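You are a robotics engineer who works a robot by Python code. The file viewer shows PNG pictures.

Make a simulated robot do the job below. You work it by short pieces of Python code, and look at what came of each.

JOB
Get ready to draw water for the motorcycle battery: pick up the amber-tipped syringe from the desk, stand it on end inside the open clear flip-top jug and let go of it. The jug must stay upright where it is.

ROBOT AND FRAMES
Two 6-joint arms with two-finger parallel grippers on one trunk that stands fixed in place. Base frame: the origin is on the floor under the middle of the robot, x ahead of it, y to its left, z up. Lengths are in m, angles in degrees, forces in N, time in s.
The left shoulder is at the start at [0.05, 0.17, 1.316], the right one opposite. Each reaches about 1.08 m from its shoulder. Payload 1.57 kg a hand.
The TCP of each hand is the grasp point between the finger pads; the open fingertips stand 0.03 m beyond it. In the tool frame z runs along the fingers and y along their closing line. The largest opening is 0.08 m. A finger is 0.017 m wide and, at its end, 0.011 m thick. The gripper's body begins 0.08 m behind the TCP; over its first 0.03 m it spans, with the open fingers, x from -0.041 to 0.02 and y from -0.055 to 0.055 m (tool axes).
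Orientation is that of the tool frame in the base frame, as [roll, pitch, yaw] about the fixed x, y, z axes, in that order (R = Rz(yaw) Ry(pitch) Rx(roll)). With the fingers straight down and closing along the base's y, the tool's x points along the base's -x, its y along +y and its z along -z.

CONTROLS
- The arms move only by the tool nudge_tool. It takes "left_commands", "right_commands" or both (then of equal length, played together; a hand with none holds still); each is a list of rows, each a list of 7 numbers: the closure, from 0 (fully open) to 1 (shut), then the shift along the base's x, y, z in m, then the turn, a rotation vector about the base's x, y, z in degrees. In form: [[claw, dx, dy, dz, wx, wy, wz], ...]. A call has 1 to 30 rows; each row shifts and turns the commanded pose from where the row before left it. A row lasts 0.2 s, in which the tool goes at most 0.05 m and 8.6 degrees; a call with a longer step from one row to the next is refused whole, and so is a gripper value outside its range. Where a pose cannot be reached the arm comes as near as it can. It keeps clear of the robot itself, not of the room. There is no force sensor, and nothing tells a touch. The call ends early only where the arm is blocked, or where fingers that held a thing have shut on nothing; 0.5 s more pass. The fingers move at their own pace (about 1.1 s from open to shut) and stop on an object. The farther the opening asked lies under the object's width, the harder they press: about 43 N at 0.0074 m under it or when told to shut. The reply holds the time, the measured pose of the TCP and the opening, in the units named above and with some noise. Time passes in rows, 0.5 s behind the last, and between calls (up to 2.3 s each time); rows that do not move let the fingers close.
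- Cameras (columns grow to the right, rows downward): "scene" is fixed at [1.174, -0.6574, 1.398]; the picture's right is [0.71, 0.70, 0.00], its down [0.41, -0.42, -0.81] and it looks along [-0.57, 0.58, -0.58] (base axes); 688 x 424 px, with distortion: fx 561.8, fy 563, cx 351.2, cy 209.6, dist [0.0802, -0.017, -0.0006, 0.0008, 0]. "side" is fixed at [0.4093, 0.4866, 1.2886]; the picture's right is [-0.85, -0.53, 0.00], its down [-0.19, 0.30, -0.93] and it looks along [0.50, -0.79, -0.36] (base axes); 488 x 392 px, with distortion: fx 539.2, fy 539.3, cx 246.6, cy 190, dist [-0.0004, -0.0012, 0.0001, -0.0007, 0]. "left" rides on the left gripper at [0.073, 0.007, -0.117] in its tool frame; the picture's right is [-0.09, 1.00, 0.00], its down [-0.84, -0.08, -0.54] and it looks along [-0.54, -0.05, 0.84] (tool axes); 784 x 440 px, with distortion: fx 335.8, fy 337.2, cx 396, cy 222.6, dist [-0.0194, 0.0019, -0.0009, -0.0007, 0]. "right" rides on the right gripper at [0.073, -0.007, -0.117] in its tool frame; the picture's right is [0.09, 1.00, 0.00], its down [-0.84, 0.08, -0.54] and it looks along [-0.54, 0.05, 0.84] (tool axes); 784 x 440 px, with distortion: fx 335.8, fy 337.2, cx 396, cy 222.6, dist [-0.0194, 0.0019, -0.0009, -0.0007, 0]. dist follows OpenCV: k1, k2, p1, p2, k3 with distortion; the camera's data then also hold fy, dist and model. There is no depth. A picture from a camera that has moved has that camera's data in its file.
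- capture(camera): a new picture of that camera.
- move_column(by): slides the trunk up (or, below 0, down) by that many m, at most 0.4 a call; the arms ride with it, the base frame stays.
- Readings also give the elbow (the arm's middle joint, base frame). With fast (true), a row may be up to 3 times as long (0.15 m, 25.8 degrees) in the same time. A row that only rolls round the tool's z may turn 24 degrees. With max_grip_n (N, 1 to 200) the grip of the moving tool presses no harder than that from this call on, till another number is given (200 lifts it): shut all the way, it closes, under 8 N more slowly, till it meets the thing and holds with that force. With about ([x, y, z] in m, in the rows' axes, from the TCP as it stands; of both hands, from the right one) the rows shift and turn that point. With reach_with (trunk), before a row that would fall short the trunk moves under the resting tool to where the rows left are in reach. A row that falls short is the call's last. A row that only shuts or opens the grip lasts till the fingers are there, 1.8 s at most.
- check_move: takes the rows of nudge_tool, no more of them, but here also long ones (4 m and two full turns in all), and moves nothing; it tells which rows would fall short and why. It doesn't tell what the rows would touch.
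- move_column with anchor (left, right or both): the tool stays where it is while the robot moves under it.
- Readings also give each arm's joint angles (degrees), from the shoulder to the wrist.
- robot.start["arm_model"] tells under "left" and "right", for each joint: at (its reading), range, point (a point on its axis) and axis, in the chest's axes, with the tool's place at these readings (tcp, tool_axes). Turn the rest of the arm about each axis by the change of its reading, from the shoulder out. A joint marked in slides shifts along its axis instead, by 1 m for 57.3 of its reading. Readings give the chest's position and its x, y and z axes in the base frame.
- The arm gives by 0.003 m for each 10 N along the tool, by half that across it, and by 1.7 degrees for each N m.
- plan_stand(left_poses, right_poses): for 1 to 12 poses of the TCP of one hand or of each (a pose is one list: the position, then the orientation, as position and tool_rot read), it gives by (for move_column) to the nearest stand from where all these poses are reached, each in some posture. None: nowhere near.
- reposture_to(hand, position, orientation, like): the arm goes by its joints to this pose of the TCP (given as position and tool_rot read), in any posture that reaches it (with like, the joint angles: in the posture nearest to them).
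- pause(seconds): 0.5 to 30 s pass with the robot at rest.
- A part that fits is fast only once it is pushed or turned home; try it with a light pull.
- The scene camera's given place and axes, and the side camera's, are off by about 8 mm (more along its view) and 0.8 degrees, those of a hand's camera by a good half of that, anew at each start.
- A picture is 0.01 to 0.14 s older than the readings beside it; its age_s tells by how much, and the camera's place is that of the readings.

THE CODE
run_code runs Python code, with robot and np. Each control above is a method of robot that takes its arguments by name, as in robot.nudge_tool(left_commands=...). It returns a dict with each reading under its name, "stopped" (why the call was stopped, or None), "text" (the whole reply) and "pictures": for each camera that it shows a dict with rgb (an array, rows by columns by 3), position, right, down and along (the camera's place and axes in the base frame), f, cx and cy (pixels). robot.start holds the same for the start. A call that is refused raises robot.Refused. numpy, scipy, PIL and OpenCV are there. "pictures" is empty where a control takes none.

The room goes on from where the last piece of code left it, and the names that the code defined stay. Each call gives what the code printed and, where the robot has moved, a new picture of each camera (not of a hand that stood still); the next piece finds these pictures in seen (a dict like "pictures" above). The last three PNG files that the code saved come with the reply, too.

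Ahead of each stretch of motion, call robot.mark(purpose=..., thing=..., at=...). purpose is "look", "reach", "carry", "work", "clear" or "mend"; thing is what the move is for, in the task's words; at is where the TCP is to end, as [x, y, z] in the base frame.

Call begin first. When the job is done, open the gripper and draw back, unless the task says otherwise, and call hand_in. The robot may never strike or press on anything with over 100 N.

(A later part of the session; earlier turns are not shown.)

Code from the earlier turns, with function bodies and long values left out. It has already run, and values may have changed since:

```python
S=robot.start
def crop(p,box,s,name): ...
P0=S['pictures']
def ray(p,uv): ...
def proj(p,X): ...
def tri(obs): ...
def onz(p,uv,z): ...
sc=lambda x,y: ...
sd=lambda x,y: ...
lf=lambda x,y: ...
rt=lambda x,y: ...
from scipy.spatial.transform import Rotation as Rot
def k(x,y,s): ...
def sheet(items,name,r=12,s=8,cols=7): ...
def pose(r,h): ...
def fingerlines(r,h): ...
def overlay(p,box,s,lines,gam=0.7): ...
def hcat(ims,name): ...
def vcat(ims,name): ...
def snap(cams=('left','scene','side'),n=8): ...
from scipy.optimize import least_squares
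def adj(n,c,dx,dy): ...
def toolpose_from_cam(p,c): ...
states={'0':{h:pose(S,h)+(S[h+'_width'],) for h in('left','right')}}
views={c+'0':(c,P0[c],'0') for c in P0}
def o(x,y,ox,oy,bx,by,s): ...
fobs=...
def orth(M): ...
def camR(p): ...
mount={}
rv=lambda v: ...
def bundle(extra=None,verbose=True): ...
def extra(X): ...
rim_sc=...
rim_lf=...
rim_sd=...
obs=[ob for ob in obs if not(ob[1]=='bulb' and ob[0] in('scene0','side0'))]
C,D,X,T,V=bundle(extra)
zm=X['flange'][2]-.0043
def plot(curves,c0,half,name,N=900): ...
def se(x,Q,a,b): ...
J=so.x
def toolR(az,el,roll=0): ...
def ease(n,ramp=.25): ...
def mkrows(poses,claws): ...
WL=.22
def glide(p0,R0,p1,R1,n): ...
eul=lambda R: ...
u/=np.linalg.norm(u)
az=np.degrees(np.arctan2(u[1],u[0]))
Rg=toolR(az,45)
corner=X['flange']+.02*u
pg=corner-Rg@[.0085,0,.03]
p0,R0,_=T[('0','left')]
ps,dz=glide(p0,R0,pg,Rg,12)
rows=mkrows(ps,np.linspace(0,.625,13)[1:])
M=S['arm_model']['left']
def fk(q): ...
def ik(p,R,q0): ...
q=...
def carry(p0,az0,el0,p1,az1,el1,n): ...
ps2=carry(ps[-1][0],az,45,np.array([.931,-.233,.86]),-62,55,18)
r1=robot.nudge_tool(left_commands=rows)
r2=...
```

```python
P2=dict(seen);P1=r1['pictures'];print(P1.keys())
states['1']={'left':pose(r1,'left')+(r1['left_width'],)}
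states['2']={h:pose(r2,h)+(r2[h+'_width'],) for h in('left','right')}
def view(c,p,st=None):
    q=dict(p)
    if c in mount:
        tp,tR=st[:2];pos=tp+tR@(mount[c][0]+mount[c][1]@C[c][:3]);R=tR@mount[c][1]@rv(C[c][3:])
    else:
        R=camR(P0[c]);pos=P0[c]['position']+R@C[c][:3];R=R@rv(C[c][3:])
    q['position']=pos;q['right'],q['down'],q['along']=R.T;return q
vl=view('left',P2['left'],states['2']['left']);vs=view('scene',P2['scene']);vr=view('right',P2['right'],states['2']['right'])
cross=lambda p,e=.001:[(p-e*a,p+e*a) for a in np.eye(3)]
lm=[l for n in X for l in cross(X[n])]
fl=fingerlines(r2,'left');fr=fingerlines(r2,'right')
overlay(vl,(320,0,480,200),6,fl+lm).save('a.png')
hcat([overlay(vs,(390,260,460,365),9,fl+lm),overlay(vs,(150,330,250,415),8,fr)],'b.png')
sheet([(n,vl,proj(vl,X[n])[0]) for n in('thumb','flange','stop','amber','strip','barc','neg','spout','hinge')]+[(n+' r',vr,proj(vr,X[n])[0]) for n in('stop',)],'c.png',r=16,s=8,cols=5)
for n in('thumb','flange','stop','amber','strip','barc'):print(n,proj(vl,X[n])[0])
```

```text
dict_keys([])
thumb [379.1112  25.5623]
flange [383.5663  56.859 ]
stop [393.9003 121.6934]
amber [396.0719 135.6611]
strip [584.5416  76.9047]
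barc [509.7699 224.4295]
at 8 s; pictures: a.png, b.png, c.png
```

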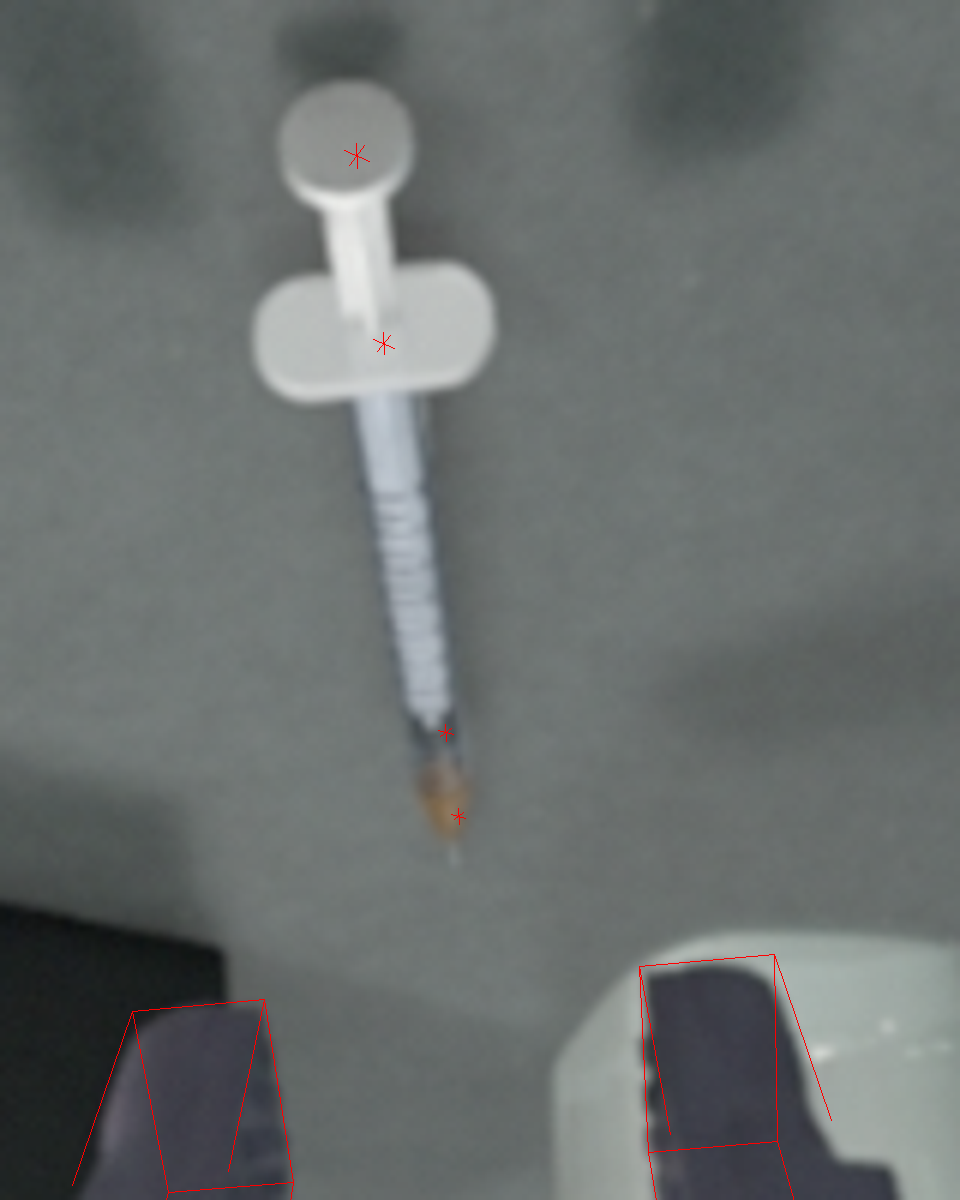

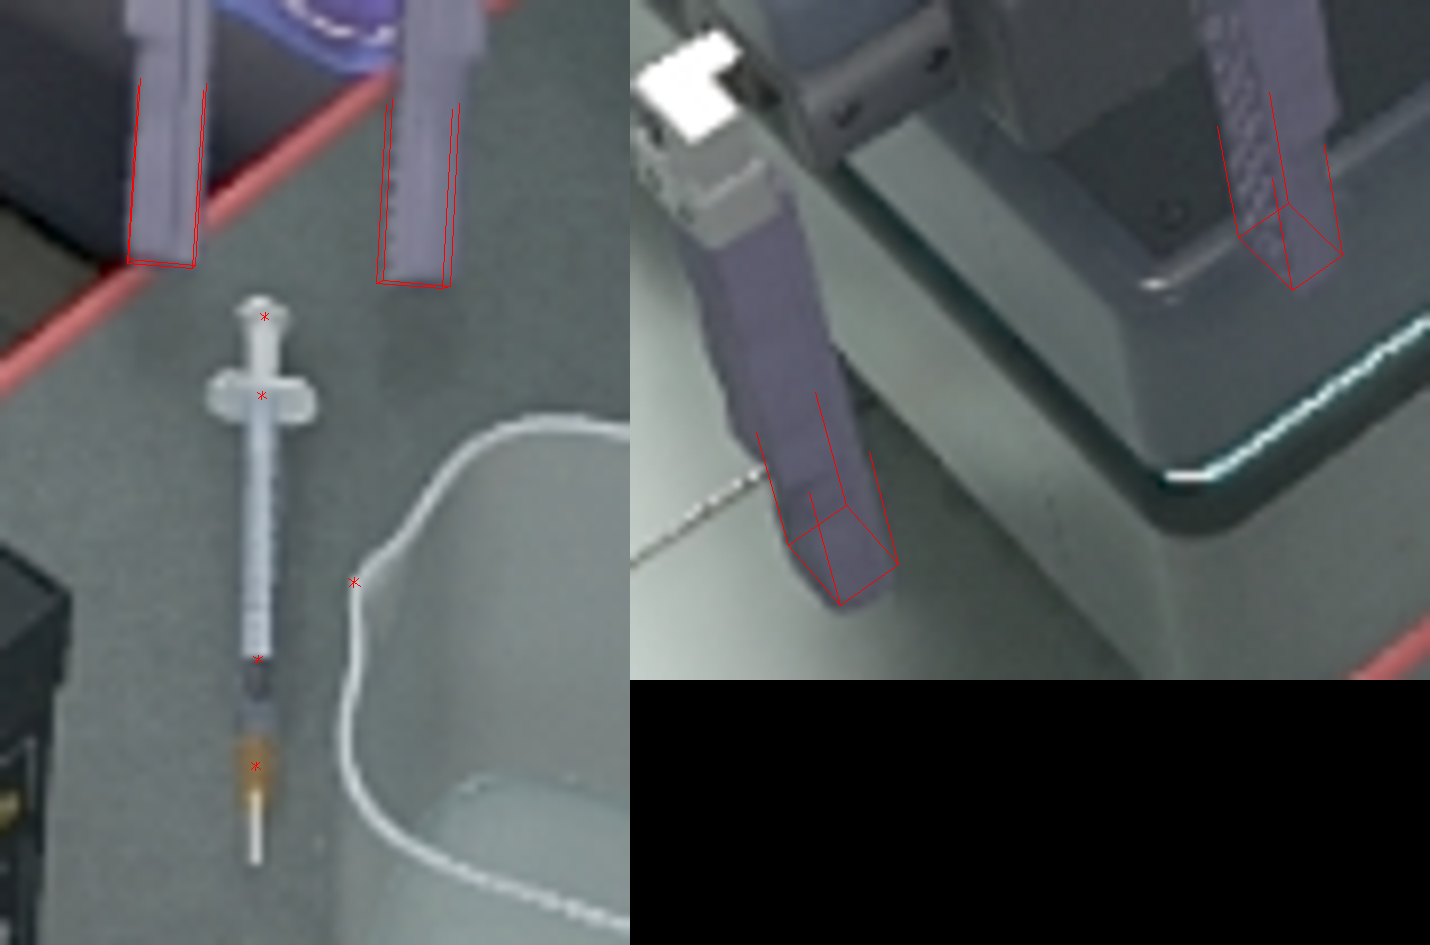

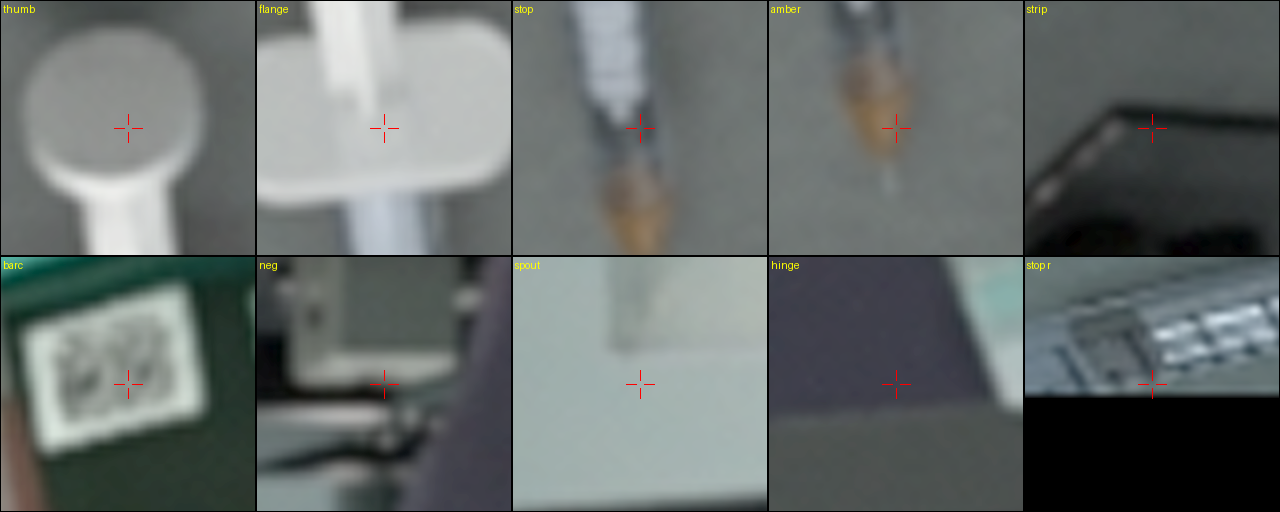

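```python
views['left2']=('left',P2['left'],'2');views['scene2']=('scene',P2['scene'],'2');views['right2']=('right',P2['right'],'2')
a6=lambda x,y:o(x,y,0,0,320,0,6)
pl=lambda v,n,dx,dy:tuple(proj(v,X[n])[0]+np.array([dx,dy])/8)
obs+=[('left2','thumb',a6(346,145),.4),('left2','flange',a6(375,332),.4),('left2','stop',a6(431,712),.8),('left2','amber',a6(445,803),.8),('left2','strip',pl(vl,'strip',-34,-16),.8),('left2','barc',pl(vl,'barc',-14,-15),.4),('left2','neg',pl(vl,'neg',-8,-14),1.2),('right2','stop',pl(vr,'stop',0,-36),1.5)]
s9=lambda x,y:o(x,y,0,0,390,260,9)
fobs+=[('left2','left',1,-1,0,a6(264,1005),.7),('left2','left',1,1,0,a6(643,975),.7),('scene2','left',-1,-1,0,s9(195,265),.5),('scene2','left',-1,1,0,s9(384,283),.5),('scene2','left',-1,-1,1,s9(128,260),.7),('scene2','left',-1,1,1,s9(450,286),.7),
('scene2','right',-1,-1,0,o(900,571,630,0,150,330,8),.8),('scene2','right',-1,1,0,o(1293,293,630,0,150,330,8),.8)]
C,D,X,T,V=bundle(extra)
p,R,w=T[('2','left')]
u=X['amber']-X['thumb'];u[2]=0;u/=np.linalg.norm(u);az=np.degrees(np.arctan2(u[1],u[0]));nrm=np.array([-u[1],u[0],0])
cn=p+R@[.0085,0,.03];d=cn-X['flange'];print('az',az,eul(R),'corner along/side/up from flange',d@u,d@nrm,d[2])
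v=V['left2']
for n,px in(('thumb',137/6),('flange',244/6),('flange',125/6),('flange',86/6)): print(n,px*((X[n]-v['position'])@v['along'])/v['f'])
```

```text
rms 0.6267167894377691
scene [ 0.0001 -0.0018  0.0043  0.004  -0.0054 -0.0038]
side [-0.0015  0.0068  0.0084 -0.0008  0.0043  0.0009]
left [-0.0002  0.0044 -0.007   0.0037 -0.0022  0.0045]
right [ 0.0024 -0.0055  0.0042  0.0015  0.0071 -0.0023]
('0', 'left') [-0.0003 -0.0004  0.0002 -0.0008  0.0014 -0.0011]
('0', 'right') [-0.0001  0.0003 -0.0005  0.0002  0.0003  0.0001]
('1', 'left') [-0.  0.  0.  0.  0.  0.]
('2', 'left') [ 0.0002  0.      0.0002 -0.0002 -0.0009  0.0006]
('2', 'right') [ 0.0003 -0.      0.0002  0.0004 -0.0003 -0.    ]
amber [ 0.8435 -0.1856  0.7533] [0.0007 0.0007 0.0007]
barc [ 1.1094 -0.2938  0.7759] [0.0012 0.0011 0.0011]
bulb [1.0525 0.0919 0.7505] [0.0012 0.001  0.001 ]
flange [ 0.7919 -0.1205  0.7551] [0.0006 0.0006 0.0006]
hinge [ 0.9621 -0.212   0.8729] [0.001  0.0011 0.001 ]
neg [ 0.7908 -0.2461  0.8338] [0.0006 0.0006 0.0006]
pos [ 0.791  -0.333   0.8342] [0.0006 0.0006 0.0008]
ring [0.8678 0.1879 0.7496] [0.0009 0.001  0.0012]
spout [ 0.8943 -0.239   0.8749] [0.0009 0.0011 0.001 ]
stop [ 0.8298 -0.1684  0.7541] [0.0006 0.0006 0.0007]
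strip [ 0.9021 -0.082   0.7504] [0.0012 0.0009 0.001 ]
tcorner [0.7529 0.2111 0.7479] [0.0012 0.0013 0.0023]
teal [ 1.0596 -0.4188  0.7527] [0.0017 0.0016 0.0015]
thumb [ 0.7799 -0.1053  0.7558] [0.0006 0.0006 0.0007]
usb [ 1.0124 -0.2419  0.7534] [0.001  0.0009 0.0011]
az -51.643163592691764 [np.float64(-179.94558071975015), np.float64(45.13924266707284), np.float64(128.5011219747532)] corner along/side/up from flange 0.019186868299629515 0.001493866341386958 0.046778949565423056
thumb 0.00938794436466979
flange 0.019033066849078472
flange 0.009750546541536103
flange 0.006708376020576839
at 8 s; pictures: none, as the robot has not moved
```

```python
pg=p+[0,0,-.051]
robot.mark(purpose='reach',thing='amber-tipped syringe',at=[float(a) for a in pg])
r3=robot.move_column(by=-0.051);print(r3['text'])
P3={c:robot.capture(camera=c)['pictures'][c] for c in('left','scene','right')}
states['3']={h:pose(r3,h)+(r3[h+'_width'],) for h in('left','right')}
vl=view('left',P3['left'],states['3']['left']);vs=view('scene',P3['scene'])
lm=[l for n in X for l in cross(X[n])];fl=fingerlines(r3,'left')
overlay(vl,(320,110,480,230),8,fl+lm).save('a.png')
overlay(vs,(390,270,460,365),10,fl+lm).save('b.png')
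```

```text
time: 8.9
left_position: [0.7947, -0.1221, 0.779]
left_tool_rot: [-180.0, 45.1, 128.5]
left_width: 0.0308
left_joint angles: [-14.7, 0.0, 9.4, 6.0, 31.0, -55.4, -46.6]
left_elbow: [0.6019, 0.0246, 0.935]
right_position: [0.6598, -0.4333, 0.714]
right_tool_rot: [180.0, 0.0, 179.9]
right_width: 0.0802
right_joint angles: [23.3, 0.0, 6.6, 8.4, 0.0, -90.0, -23.3]
right_elbow: [0.5658, -0.3938, 0.9344]
trunk travel left (down, up): [-0.44, 0.53]
chest position: [-0.0002, -0.0003, 0.9336]
chest axes: [[1.0, 0.0, -0.0006], [0.0, 1.0, 0.0006], [0.0006, -0.0006, 1.0]]
at 9 s; pictures: scene, right, left, side, a.png, b.png
```

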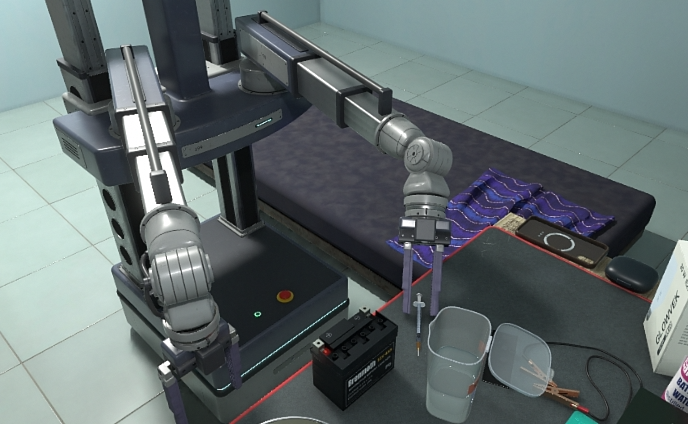

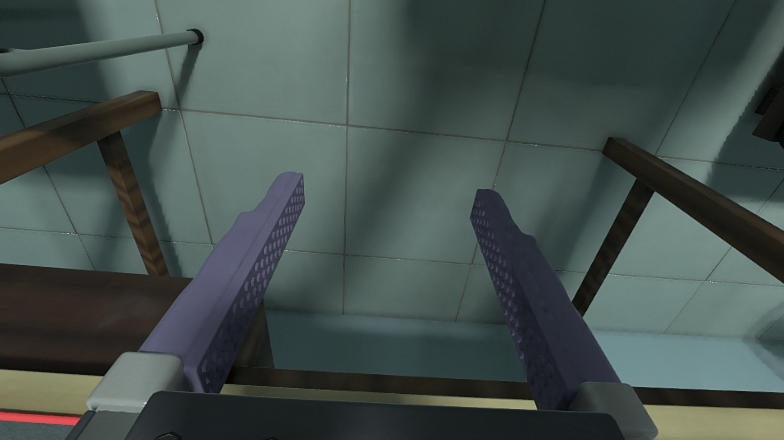

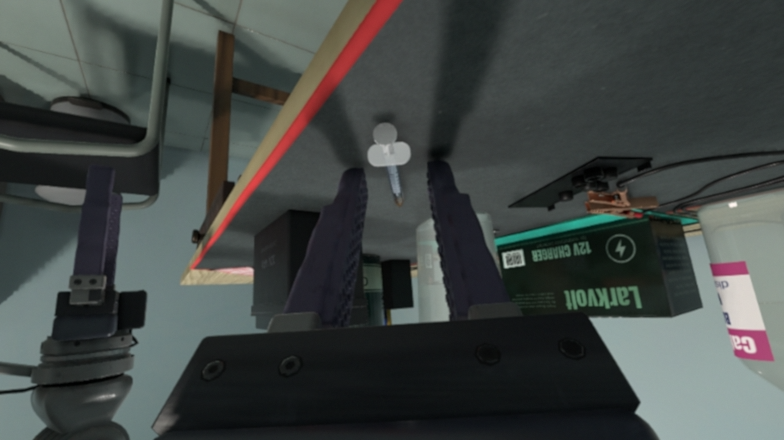

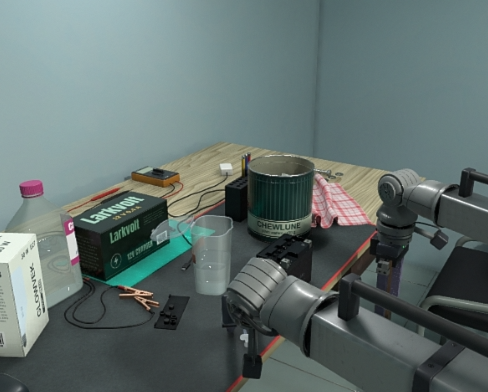

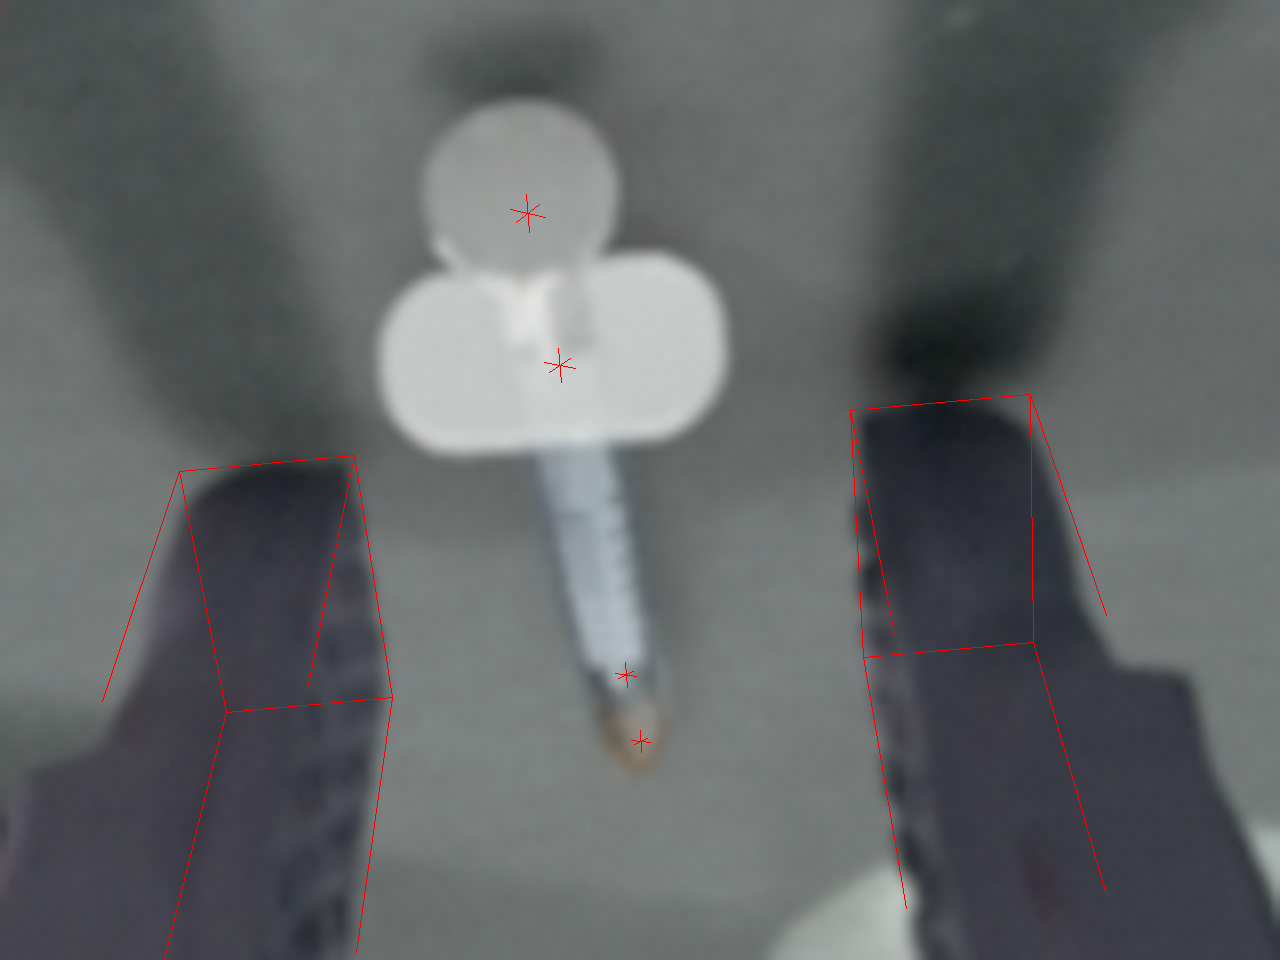

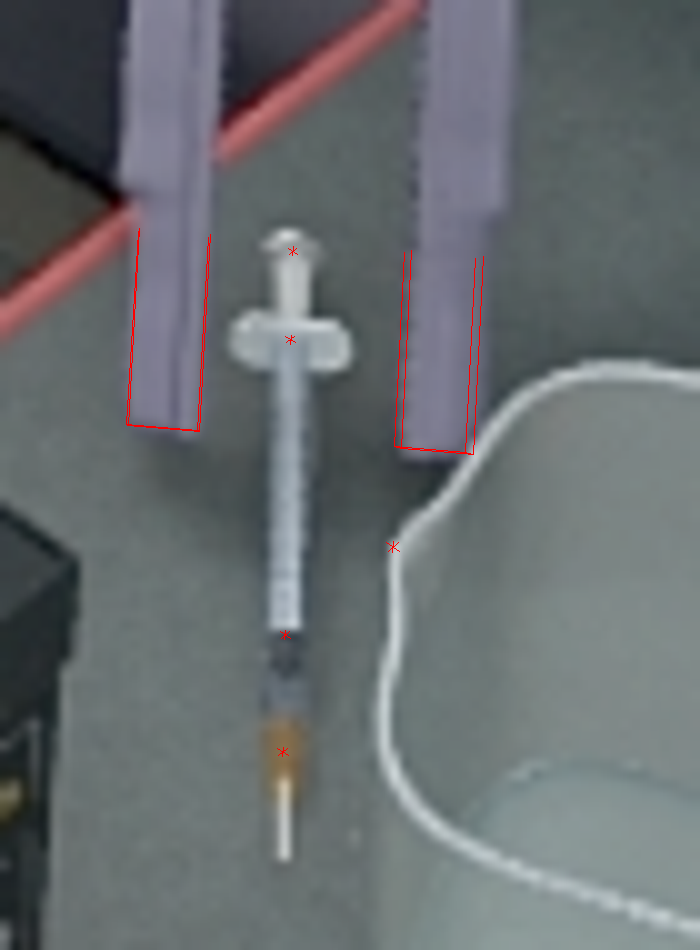

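```python
views['left3']=('left',P3['left'],'3');views['scene3']=('scene',P3['scene'],'3')
a8=lambda x,y:o(x,y,0,0,320,110,8);s10=lambda x,y:o(x,y,0,0,390,270,10)
obs+=[('left3','thumb',a8(521,195),.4),('left3','flange',a8(553,354),.3),('left3','amber',a8(636,733),1.)]
fobs+=[('scene3','left',-1,-1,0,s10(200,436),.5),('scene3','left',-1,1,0,s10(402,458),.5)]
C,D,X,T,V=bundle(extra,False)
for s in'23':
    p,R,w=T[(s,'left')];print(p,D[(s,'left')])
    cn=p+R@[.0083,0,.03];d=cn-X['flange'];print('corner along/side/up from flange',d@u,d@nrm,d[2])
print(X['thumb'],X['flange'],X['amber'])
# direct: plane through the camera and the two finger corners
v=V['left3'];ax=X['amber']-X['thumb'];ax/=np.linalg.norm(ax)
for s in(.018,.02):
    b=X['flange']+s*ax
    print(s,[(proj(v,b+[0,0,h])[0]-[320,110]+.5)*8-.5 for h in(0,-.0043)])
```

```text
[ 0.7952 -0.1225  0.829 ] [-0.0001  0.0002  0.0001 -0.0002 -0.0008  0.0005]
corner along/side/up from flange 0.019406998718707383 0.0015147736204903623 0.04686902021718553
[ 0.7953 -0.1226  0.7791] [ 0.0006 -0.0005  0.0001  0.      0.      0.    ]
corner along/side/up from flange 0.019548889054072635 0.0015036626707757772 -0.0030071136048894775
[ 0.7796 -0.105   0.7556] [ 0.7915 -0.1203  0.7551] [ 0.8431 -0.1853  0.7531]
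0.018 [array([578.1373, 468.0032]), array([573.5152, 402.0107])]
0.02 [array([580.5738, 479.2255]), array([575.9924, 413.9419])]
at 9 s; pictures: none, as the robot has not moved
```

```python
p,R,w=T[('3','left')]
dR=rv(nrm*np.radians(.4));R4=dR@R
p4=p-WL*R[:,2]+WL*R4[:,2]-.0015*nrm+.001*u
rows=mkrows([(p,R),(p4,R4)],[.72])+[[1,0,0,0,0,0,0]]
print(rows)
robot.mark(purpose='reach',thing='amber-tipped syringe',at=[float(a) for a in p4])
r4=robot.nudge_tool(left_commands=rows,max_grip_n=10);print(r4['text'])
P4={c:robot.capture(camera=c)['pictures'][c] for c in('left','scene')}
states['4']={h:pose(r4,h)+(r4[h+'_width'],) for h in('left',)}
vl=view('left',P4['left'],states['4']['left']);vs=view('scene',P4['scene'])
lm=[l for n in X for l in cross(X[n])];fl=fingerlines(r4,'left')
overlay(vl,(320,110,480,230),8,fl+lm).save('a.png')
overlay(vs,(390,270,460,365),10,fl+lm).save('b.png')
```

```text
[[0.72, -0.0012308277703966253, -0.0008618587299742131, -0.0010841019874152646, 0.3136644698378961, 0.24822288444322219, -1.06041998765813e-15], [1, 0, 0, 0, 0, 0, 0]]
time: 11.0
left_position: [0.7934, -0.1231, 0.7773]
left_tool_rot: [-180.0, 44.6, 128.6]
left_width: 0.0049
left_joint angles: [-14.9, 0.0, 9.4, 6.1, 30.6, -55.7, -46.2]
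left_elbow: [0.6017, 0.023, 0.9329]
right_position: [0.6598, -0.4333, 0.714]
right_tool_rot: [180.0, 0.0, 179.9]
right_width: 0.0802
right_joint angles: [23.3, 0.0, 6.6, 8.4, 0.0, -90.0, -23.3]
right_elbow: [0.5658, -0.3938, 0.9344]
left joints allow a turn about the tool's z of: [120.0, -210.0]
trunk travel left (down, up): [-0.44, 0.53]
chest position: [-0.0002, -0.0003, 0.9336]
chest axes: [[1.0, 0.0, -0.0007], [0.0, 1.0, 0.0006], [0.0007, -0.0006, 1.0]]
at 11 s; pictures: scene, left, side, a.png, b.png
```

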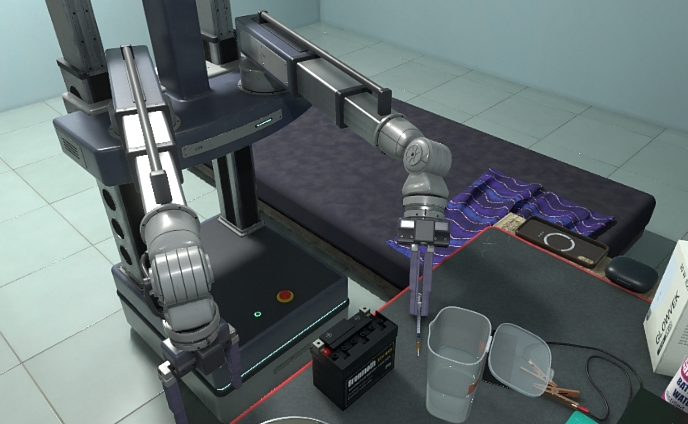

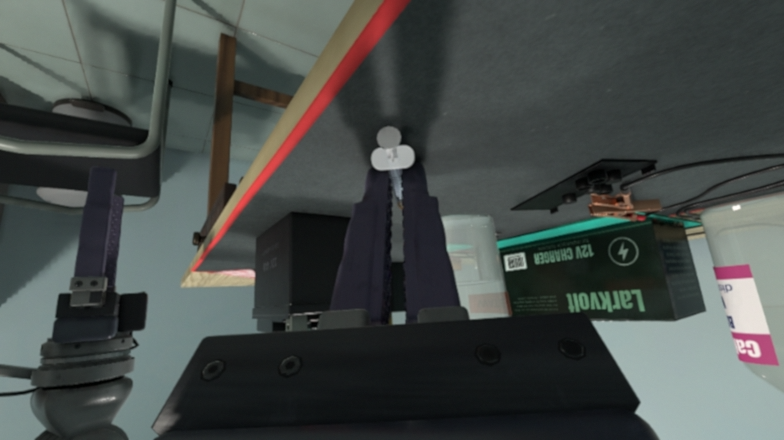

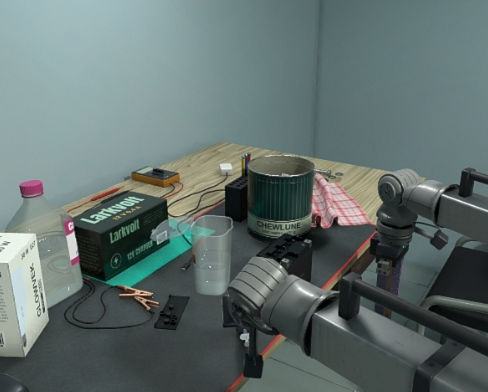

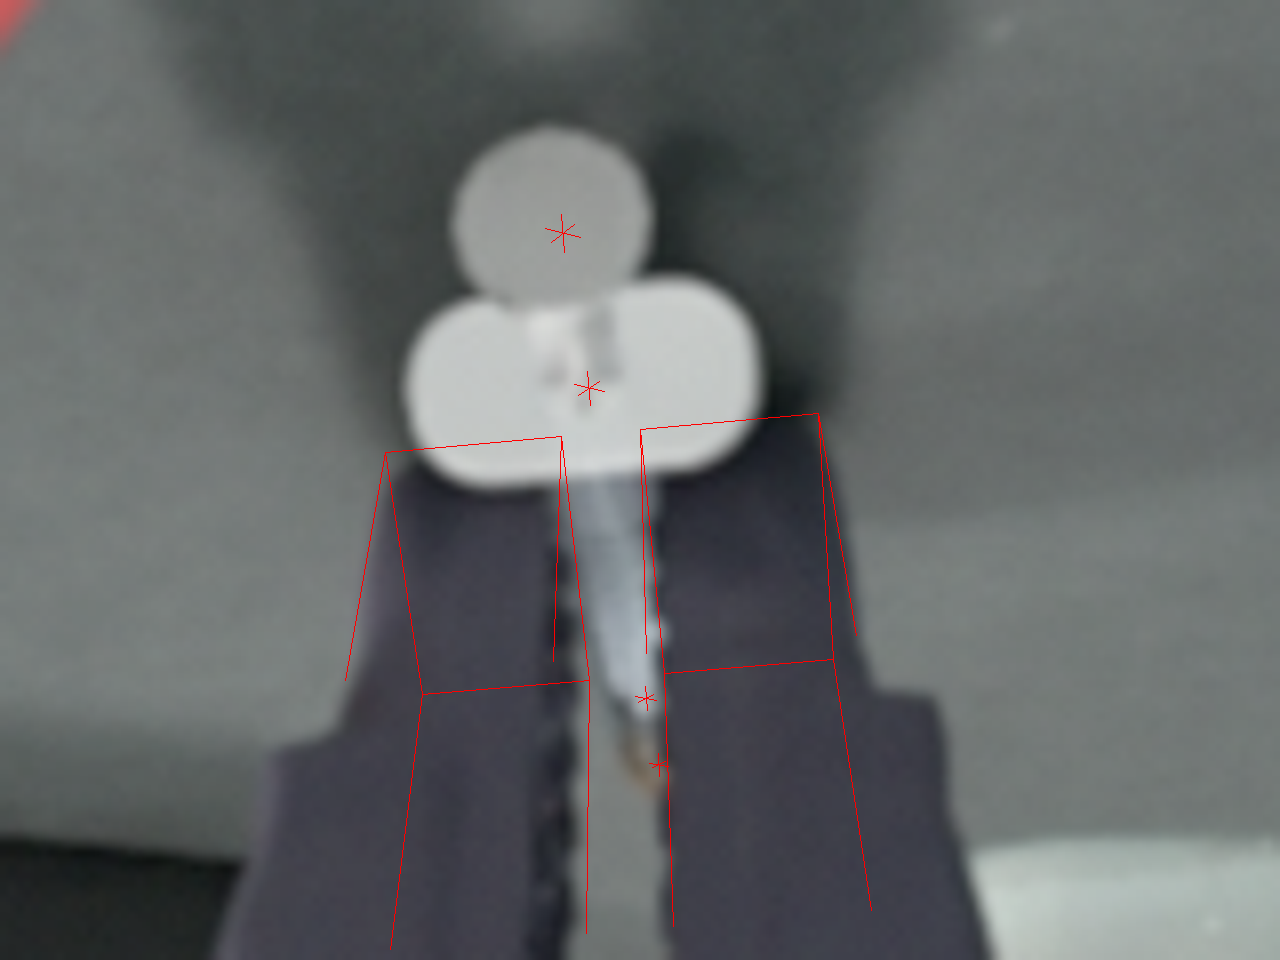

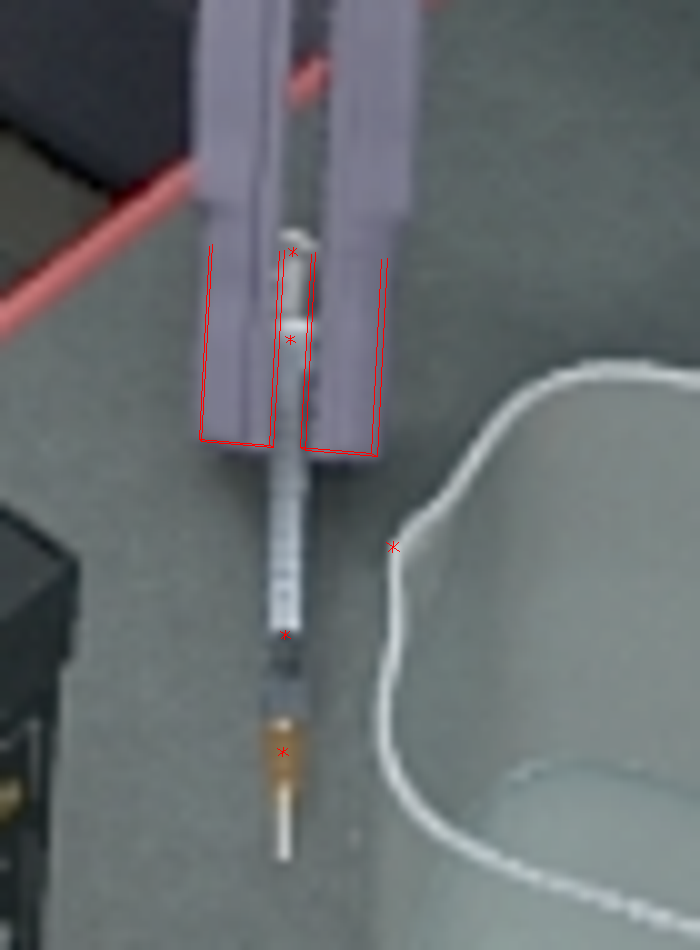

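```python
views['left4']=('left',P4['left'],'4');views['scene4']=('scene',P4['scene'],'4')
obs+=[('left4','thumb',a8(553,222),.5),('left4','flange',a8(584,381),.4)]
C,D,X,T,V=bundle(extra,False)
p4,R4,_=T[('4','left')];print(p4,eul(R4))
ax=X['amber']-X['thumb'];ax/=np.linalg.norm(ax)
o_,d_=ray(V['scene4'],s10(284,861));s_=np.linalg.lstsq(np.c_[ax,-d_],o_-X['flange'],rcond=None)[0][0];print('flange-tip',s_)
tipW=X['flange']+s_*ax
SY={n:R4.T@(q-p4) for n,q in(('thumb',X['thumb']),('flange',X['flange']),('amber',X['amber']),('stop',X['stop']),('tip',tipW))};print(SY)
zr=X['spout'][2];zm=X['flange'][2]-.0048
RIM=np.array([onz(V[v],f(*p),zr) for pts,f,v in((rim_sc,sc,'scene0'),(rim_lf,lf,'left0'),(rim_sd,sd,'side0')) for p in pts[1:]])
BASE=np.array([onz(V[v],f(*p),zm) for pts,f,v in(([(219,815),(232,850),(270,878),(340,905),(400,918),(440,910),(465,885)],sc,'scene0'),([(500,580),(535,570),(570,582),(620,625),(655,665),(664,695)],lf,'left0'),([(334,570),(350,590),(400,600),(460,603),(500,593),(525,560),(540,520)],sd,'side0')) for p in pts])
so=least_squares(lambda x:np.r_[se(x,RIM,x[3],x[4]),se(x,BASE,x[3]*x[6],x[4]*x[6])],J);J=so.x;print(J,so.fun.std(),zr,zm)
jc=np.r_[J[:2],0];ja=np.array([np.cos(J[2]),np.sin(J[2]),0]);jb=np.array([np.sin(J[2]),-np.cos(J[2]),0])
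Rj=toolR(-64,55,-180);pj=jc+.008*jb+[0,0,zm+.004]-Rj@SY['tip']
print('place TCP',pj,'reach',np.linalg.norm((pj-WL*Rj[:,2])[:2]-[.05,.17]))
for n in SY: q=pj+Rj@SY[n];print(n,(q-jc)@ja,(q-jc)@jb,q[2])
wz_place=(pj-WL*Rj[:,2])[2];wz4=(p4-WL*R4[:,2])[2]
lift=wz_place-wz4+(zr+.03-zm-.004);print('lift',lift)
robot.mark(purpose='carry',thing='amber-tipped syringe',at=[float(a) for a in pj])
r5=robot.move_column(by=round(float(lift),3));print(r5['text'])
```

```text
[ 0.7937 -0.1231  0.7776] [np.float64(179.99831148748697), np.float64(44.596716268956705), np.float64(128.59366863933877)]
flange-tip 0.10279376472100511
{'thumb': array([ 0.0319,  0.0002, -0.0004]), 'flange': array([0.0185, 0.    , 0.0135]), 'amber': array([-0.0393, -0.0002,  0.0732]), 'stop': array([-0.0243, -0.0001,  0.0572]), 'tip': array([-0.053 , -0.0003,  0.0875])}
[ 0.929  -0.2243  0.3865  0.0341  0.0427  3.4898  0.8153] 0.000853392838609272 0.8746049385016472 0.7501691685170723
place TCP [ 0.9287 -0.2257  0.8562] reach 0.8704539590100168
thumb 0.0007877949945818894 0.0270943087888887 0.8748283454436734
flange 0.0007106098203720064 0.02409095990812796 0.8556932253136541
amber 7.979905632079506e-05 0.01106253730040589 0.7736777311584189
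stop 0.00020189682286110127 0.014154737933878756 0.795406644763719
tip -4.623309609374636e-17 0.007999999999999981 0.7541691685170723
lift 0.2526076729953388
time: 14.4
left_position: [0.7946, -0.1237, 1.0298]
left_tool_rot: [-179.7, 44.6, 128.7]
left_width: 0.0053
left_joint angles: [-14.9, 0.0, 9.4, 6.1, 30.5, -55.7, -46.2]
left_elbow: [0.6028, 0.0263, 1.1857]
right_position: [0.6606, -0.4338, 0.9665]
right_tool_rot: [180.0, 0.0, 179.9]
right_width: 0.0802
right_joint angles: [23.3, 0.0, 6.7, 8.5, 0.0, -90.0, -23.3]
right_elbow: [0.5702, -0.3949, 1.1892]
trunk travel left (down, up): [-0.693, 0.277]
chest position: [0.001, -0.0023, 1.1877]
chest axes: [[1.0, 0.0, -0.0007], [0.0, 1.0, 0.0007], [0.0007, -0.0007, 1.0]]
at 14 s; pictures: scene, right, left, side
```

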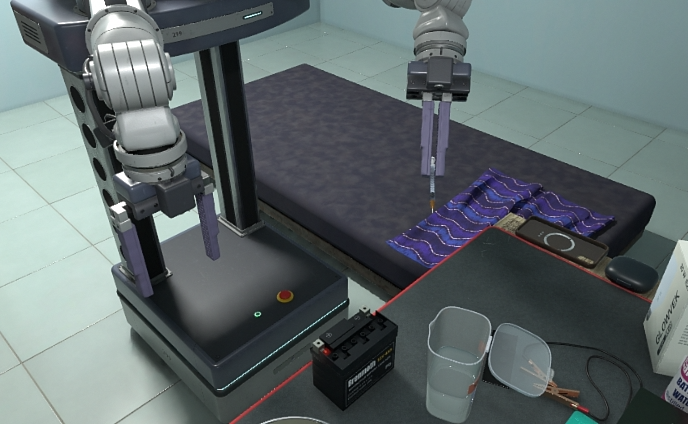

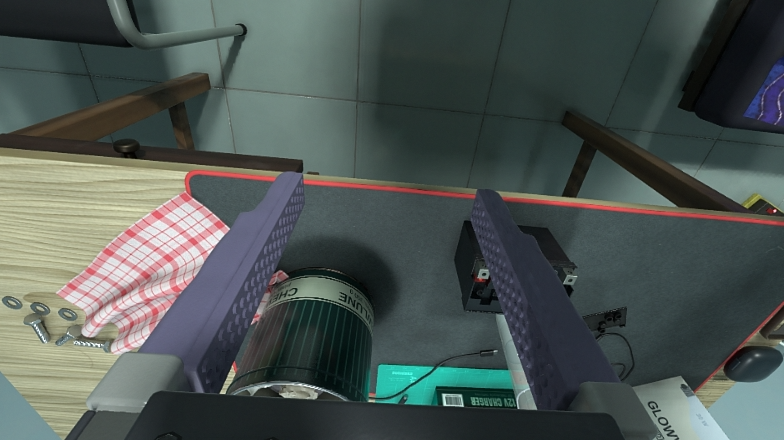

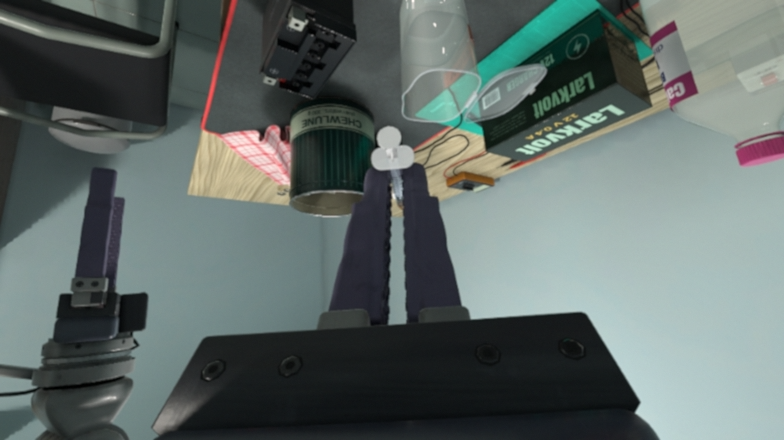

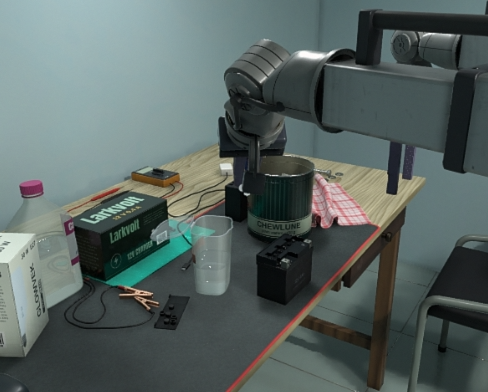

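```python
P5=dict(seen)
def fingerpts(w):
    pts=[]
    for z in np.arange(-.075,.0301,.0025):
        th=.011 if z>.002 else .0165
        for sy in(1,-1):
            for x in(-.0087,.0087):
                for y in(w/2,w/2+th): pts.append([x,sy*y,z])
    return np.array(pts)
ang=np.linspace(0,2*np.pi,720);SE=np.c_[np.sign(np.cos(ang))*np.abs(np.cos(ang))**(2/J[5]),np.sign(np.sin(ang))*np.abs(np.sin(ang))**(2/J[5])]
def jugclear(Q):
    best=(1,None)
    for q in Q:
        z=min(q[2],zr);f=J[6]+(1-J[6])*(z-zm)/(zr-zm);ab=np.array([(q-jc)@ja,(q-jc)@jb]);h=np.array([J[3]*f-.001,J[4]*f-.001])
        d=np.hypot(np.linalg.norm(SE*h-ab,axis=1).min(),q[2]-z)
        if q[2]<=zr and (np.abs(ab/h)**J[5]).sum()>1:d=-d
        if d<best[0]:best=(round(d,4),np.r_[ab,q[2]])
    return best
Rj=toolR(-66,55,-180);pj=jc+.012*jb+[0,0,zm+.004]-Rj@SY['tip']
print(pj,'reach',np.linalg.norm((pj-WL*Rj[:,2])[:2]-[.05,.17]))
for w in(.0067,.016,.02,.024):print(w,jugclear(pj+fingerpts(w)@Rj.T))
print('thumb',jugclear([pj+Rj@SY['thumb']]),'tip',jugclear([pj+Rj@SY['tip']]))
p5=(p4+[0,0,.253]+np.array(r5['left_position']))/2
ps=carry(p5,-51.4,45.4,pj,-66,55,26);rows=mkrows(ps,[1]*26)
A=np.array(rows);print(np.linalg.norm(A[:,1:4],axis=1).max(),np.linalg.norm(A[:,4:],axis=1).max())
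print(np.array([p+R@SY['tip'] for p,R in ps])[::2])
print(robot.check_move(left_commands=rows)['text'])
```

```text
[ 0.9304 -0.2293  0.8562] reach 0.8764164436861366
0.0067 (np.float64(0.0083), array([-0.0141,  0.03  ,  0.8366]))
0.016 (np.float64(0.0062), array([-0.0188,  0.0302,  0.8366]))
0.02 (np.float64(0.0047), array([-0.0273, -0.001 ,  0.8512]))
0.024 (np.float64(0.0027), array([-0.0293, -0.0024,  0.8532]))
thumb (np.float64(0.0106), array([0.0001, 0.0311, 0.8748])) tip (np.float64(0.022), array([-0.    ,  0.012 ,  0.7542]))
0.008032233819792312 7.690337930403273
[[ 0.8557 -0.2011  1.0051]
 [ 0.8613 -0.2016  1.004 ]
 [ 0.8773 -0.2024  0.9997]
 [ 0.896  -0.2021  0.9917]
 [ 0.9117 -0.201   0.9815]
 [ 0.9241 -0.1998  0.9698]
 [ 0.933  -0.1992  0.9572]
 [ 0.9384 -0.1997  0.9446]
 [ 0.9407 -0.2019  0.9328]
 [ 0.9405 -0.2064  0.9224]
 [ 0.9386 -0.2133  0.914 ]
 [ 0.936  -0.2229  0.9081]
 [ 0.934  -0.232   0.9052]
 [ 0.9335 -0.2354  0.9046]]
every row is in reach
at 14 s; pictures: scene, side
```

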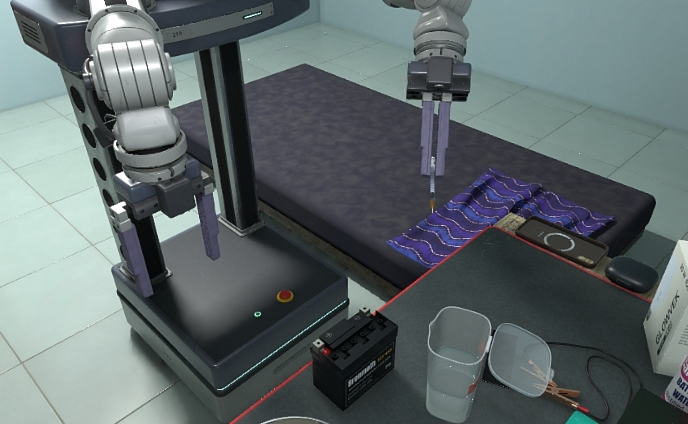

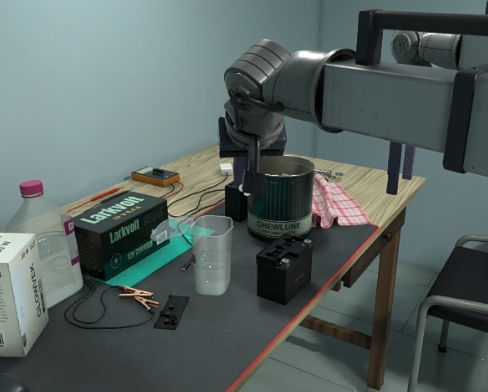

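```python
robot.mark(purpose='carry',thing='amber-tipped syringe',at=[float(a) for a in pj])
r6=robot.nudge_tool(left_commands=rows);print(r6['text']);print('want',ps[-1][0],eul(Rj))
P6={c:robot.capture(camera=c)['pictures'][c] for c in('left','scene','side','right')}
states['6']={h:pose(r6,h)+(r6[h+'_width'],) for h in('left','right')}
def juglines():
    return [jc+np.outer(SE[::6,0]*J[3]*f,ja)+np.outer(SE[::6,1]*J[4]*f,jb)+[0,0,z] for f,z in((1,zr),(J[6],zm))]
def show(P,st,r,boxes):
    p,R,_=st['left'];ln=fingerlines(r,'left')+juglines()+[l for n in SY for l in cross(p+R@SY[n])]+[l for n in('spout','hinge','neg','pos','usb','teal','strip','barc') for l in cross(X[n])]
    return [overlay(view(c,P[c],st.get(c)),b,s,ln) for c,b,s in boxes]
ims=show(P6,states['6'],r6,[('left',(300,100,520,280),6),('scene',(410,170,530,424),5),('side',(170,130,260,305),7)])
ims[0].save('a.png');hcat(ims[1:],'b.png')
```

```text
time: 20.1
left_position: [0.9283, -0.2282, 1.0071]
left_tool_rot: [-179.6, -35.0, -66.0]
left_width: 0.0053
left_joint angles: [-18.9, 0.0, 13.6, 13.4, 26.9, -66.6, 127.4]
left_elbow: [0.7781, -0.0814, 1.1864]
right_position: [0.6607, -0.4339, 0.9664]
right_tool_rot: [180.0, 0.0, 179.9]
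right_width: 0.0802
right_joint angles: [23.3, 0.0, 6.7, 8.5, 0.0, -90.0, -23.3]
right_elbow: [0.5702, -0.3949, 1.1892]
left joints allow a turn about the tool's z of: [0.0, 0.0]
trunk travel left (down, up): [-0.693, 0.277]
chest position: [0.0011, -0.0024, 1.1877]
chest axes: [[1.0, 0.0, -0.0009], [0.0, 1.0, 0.0008], [0.0009, -0.0008, 1.0]]
want [ 0.9304 -0.2293  1.0066] [np.float64(180.0), np.float64(-35.00000000000001), np.float64(-66.0)]
at 20 s; pictures: scene, left, side, a.png, b.png
```

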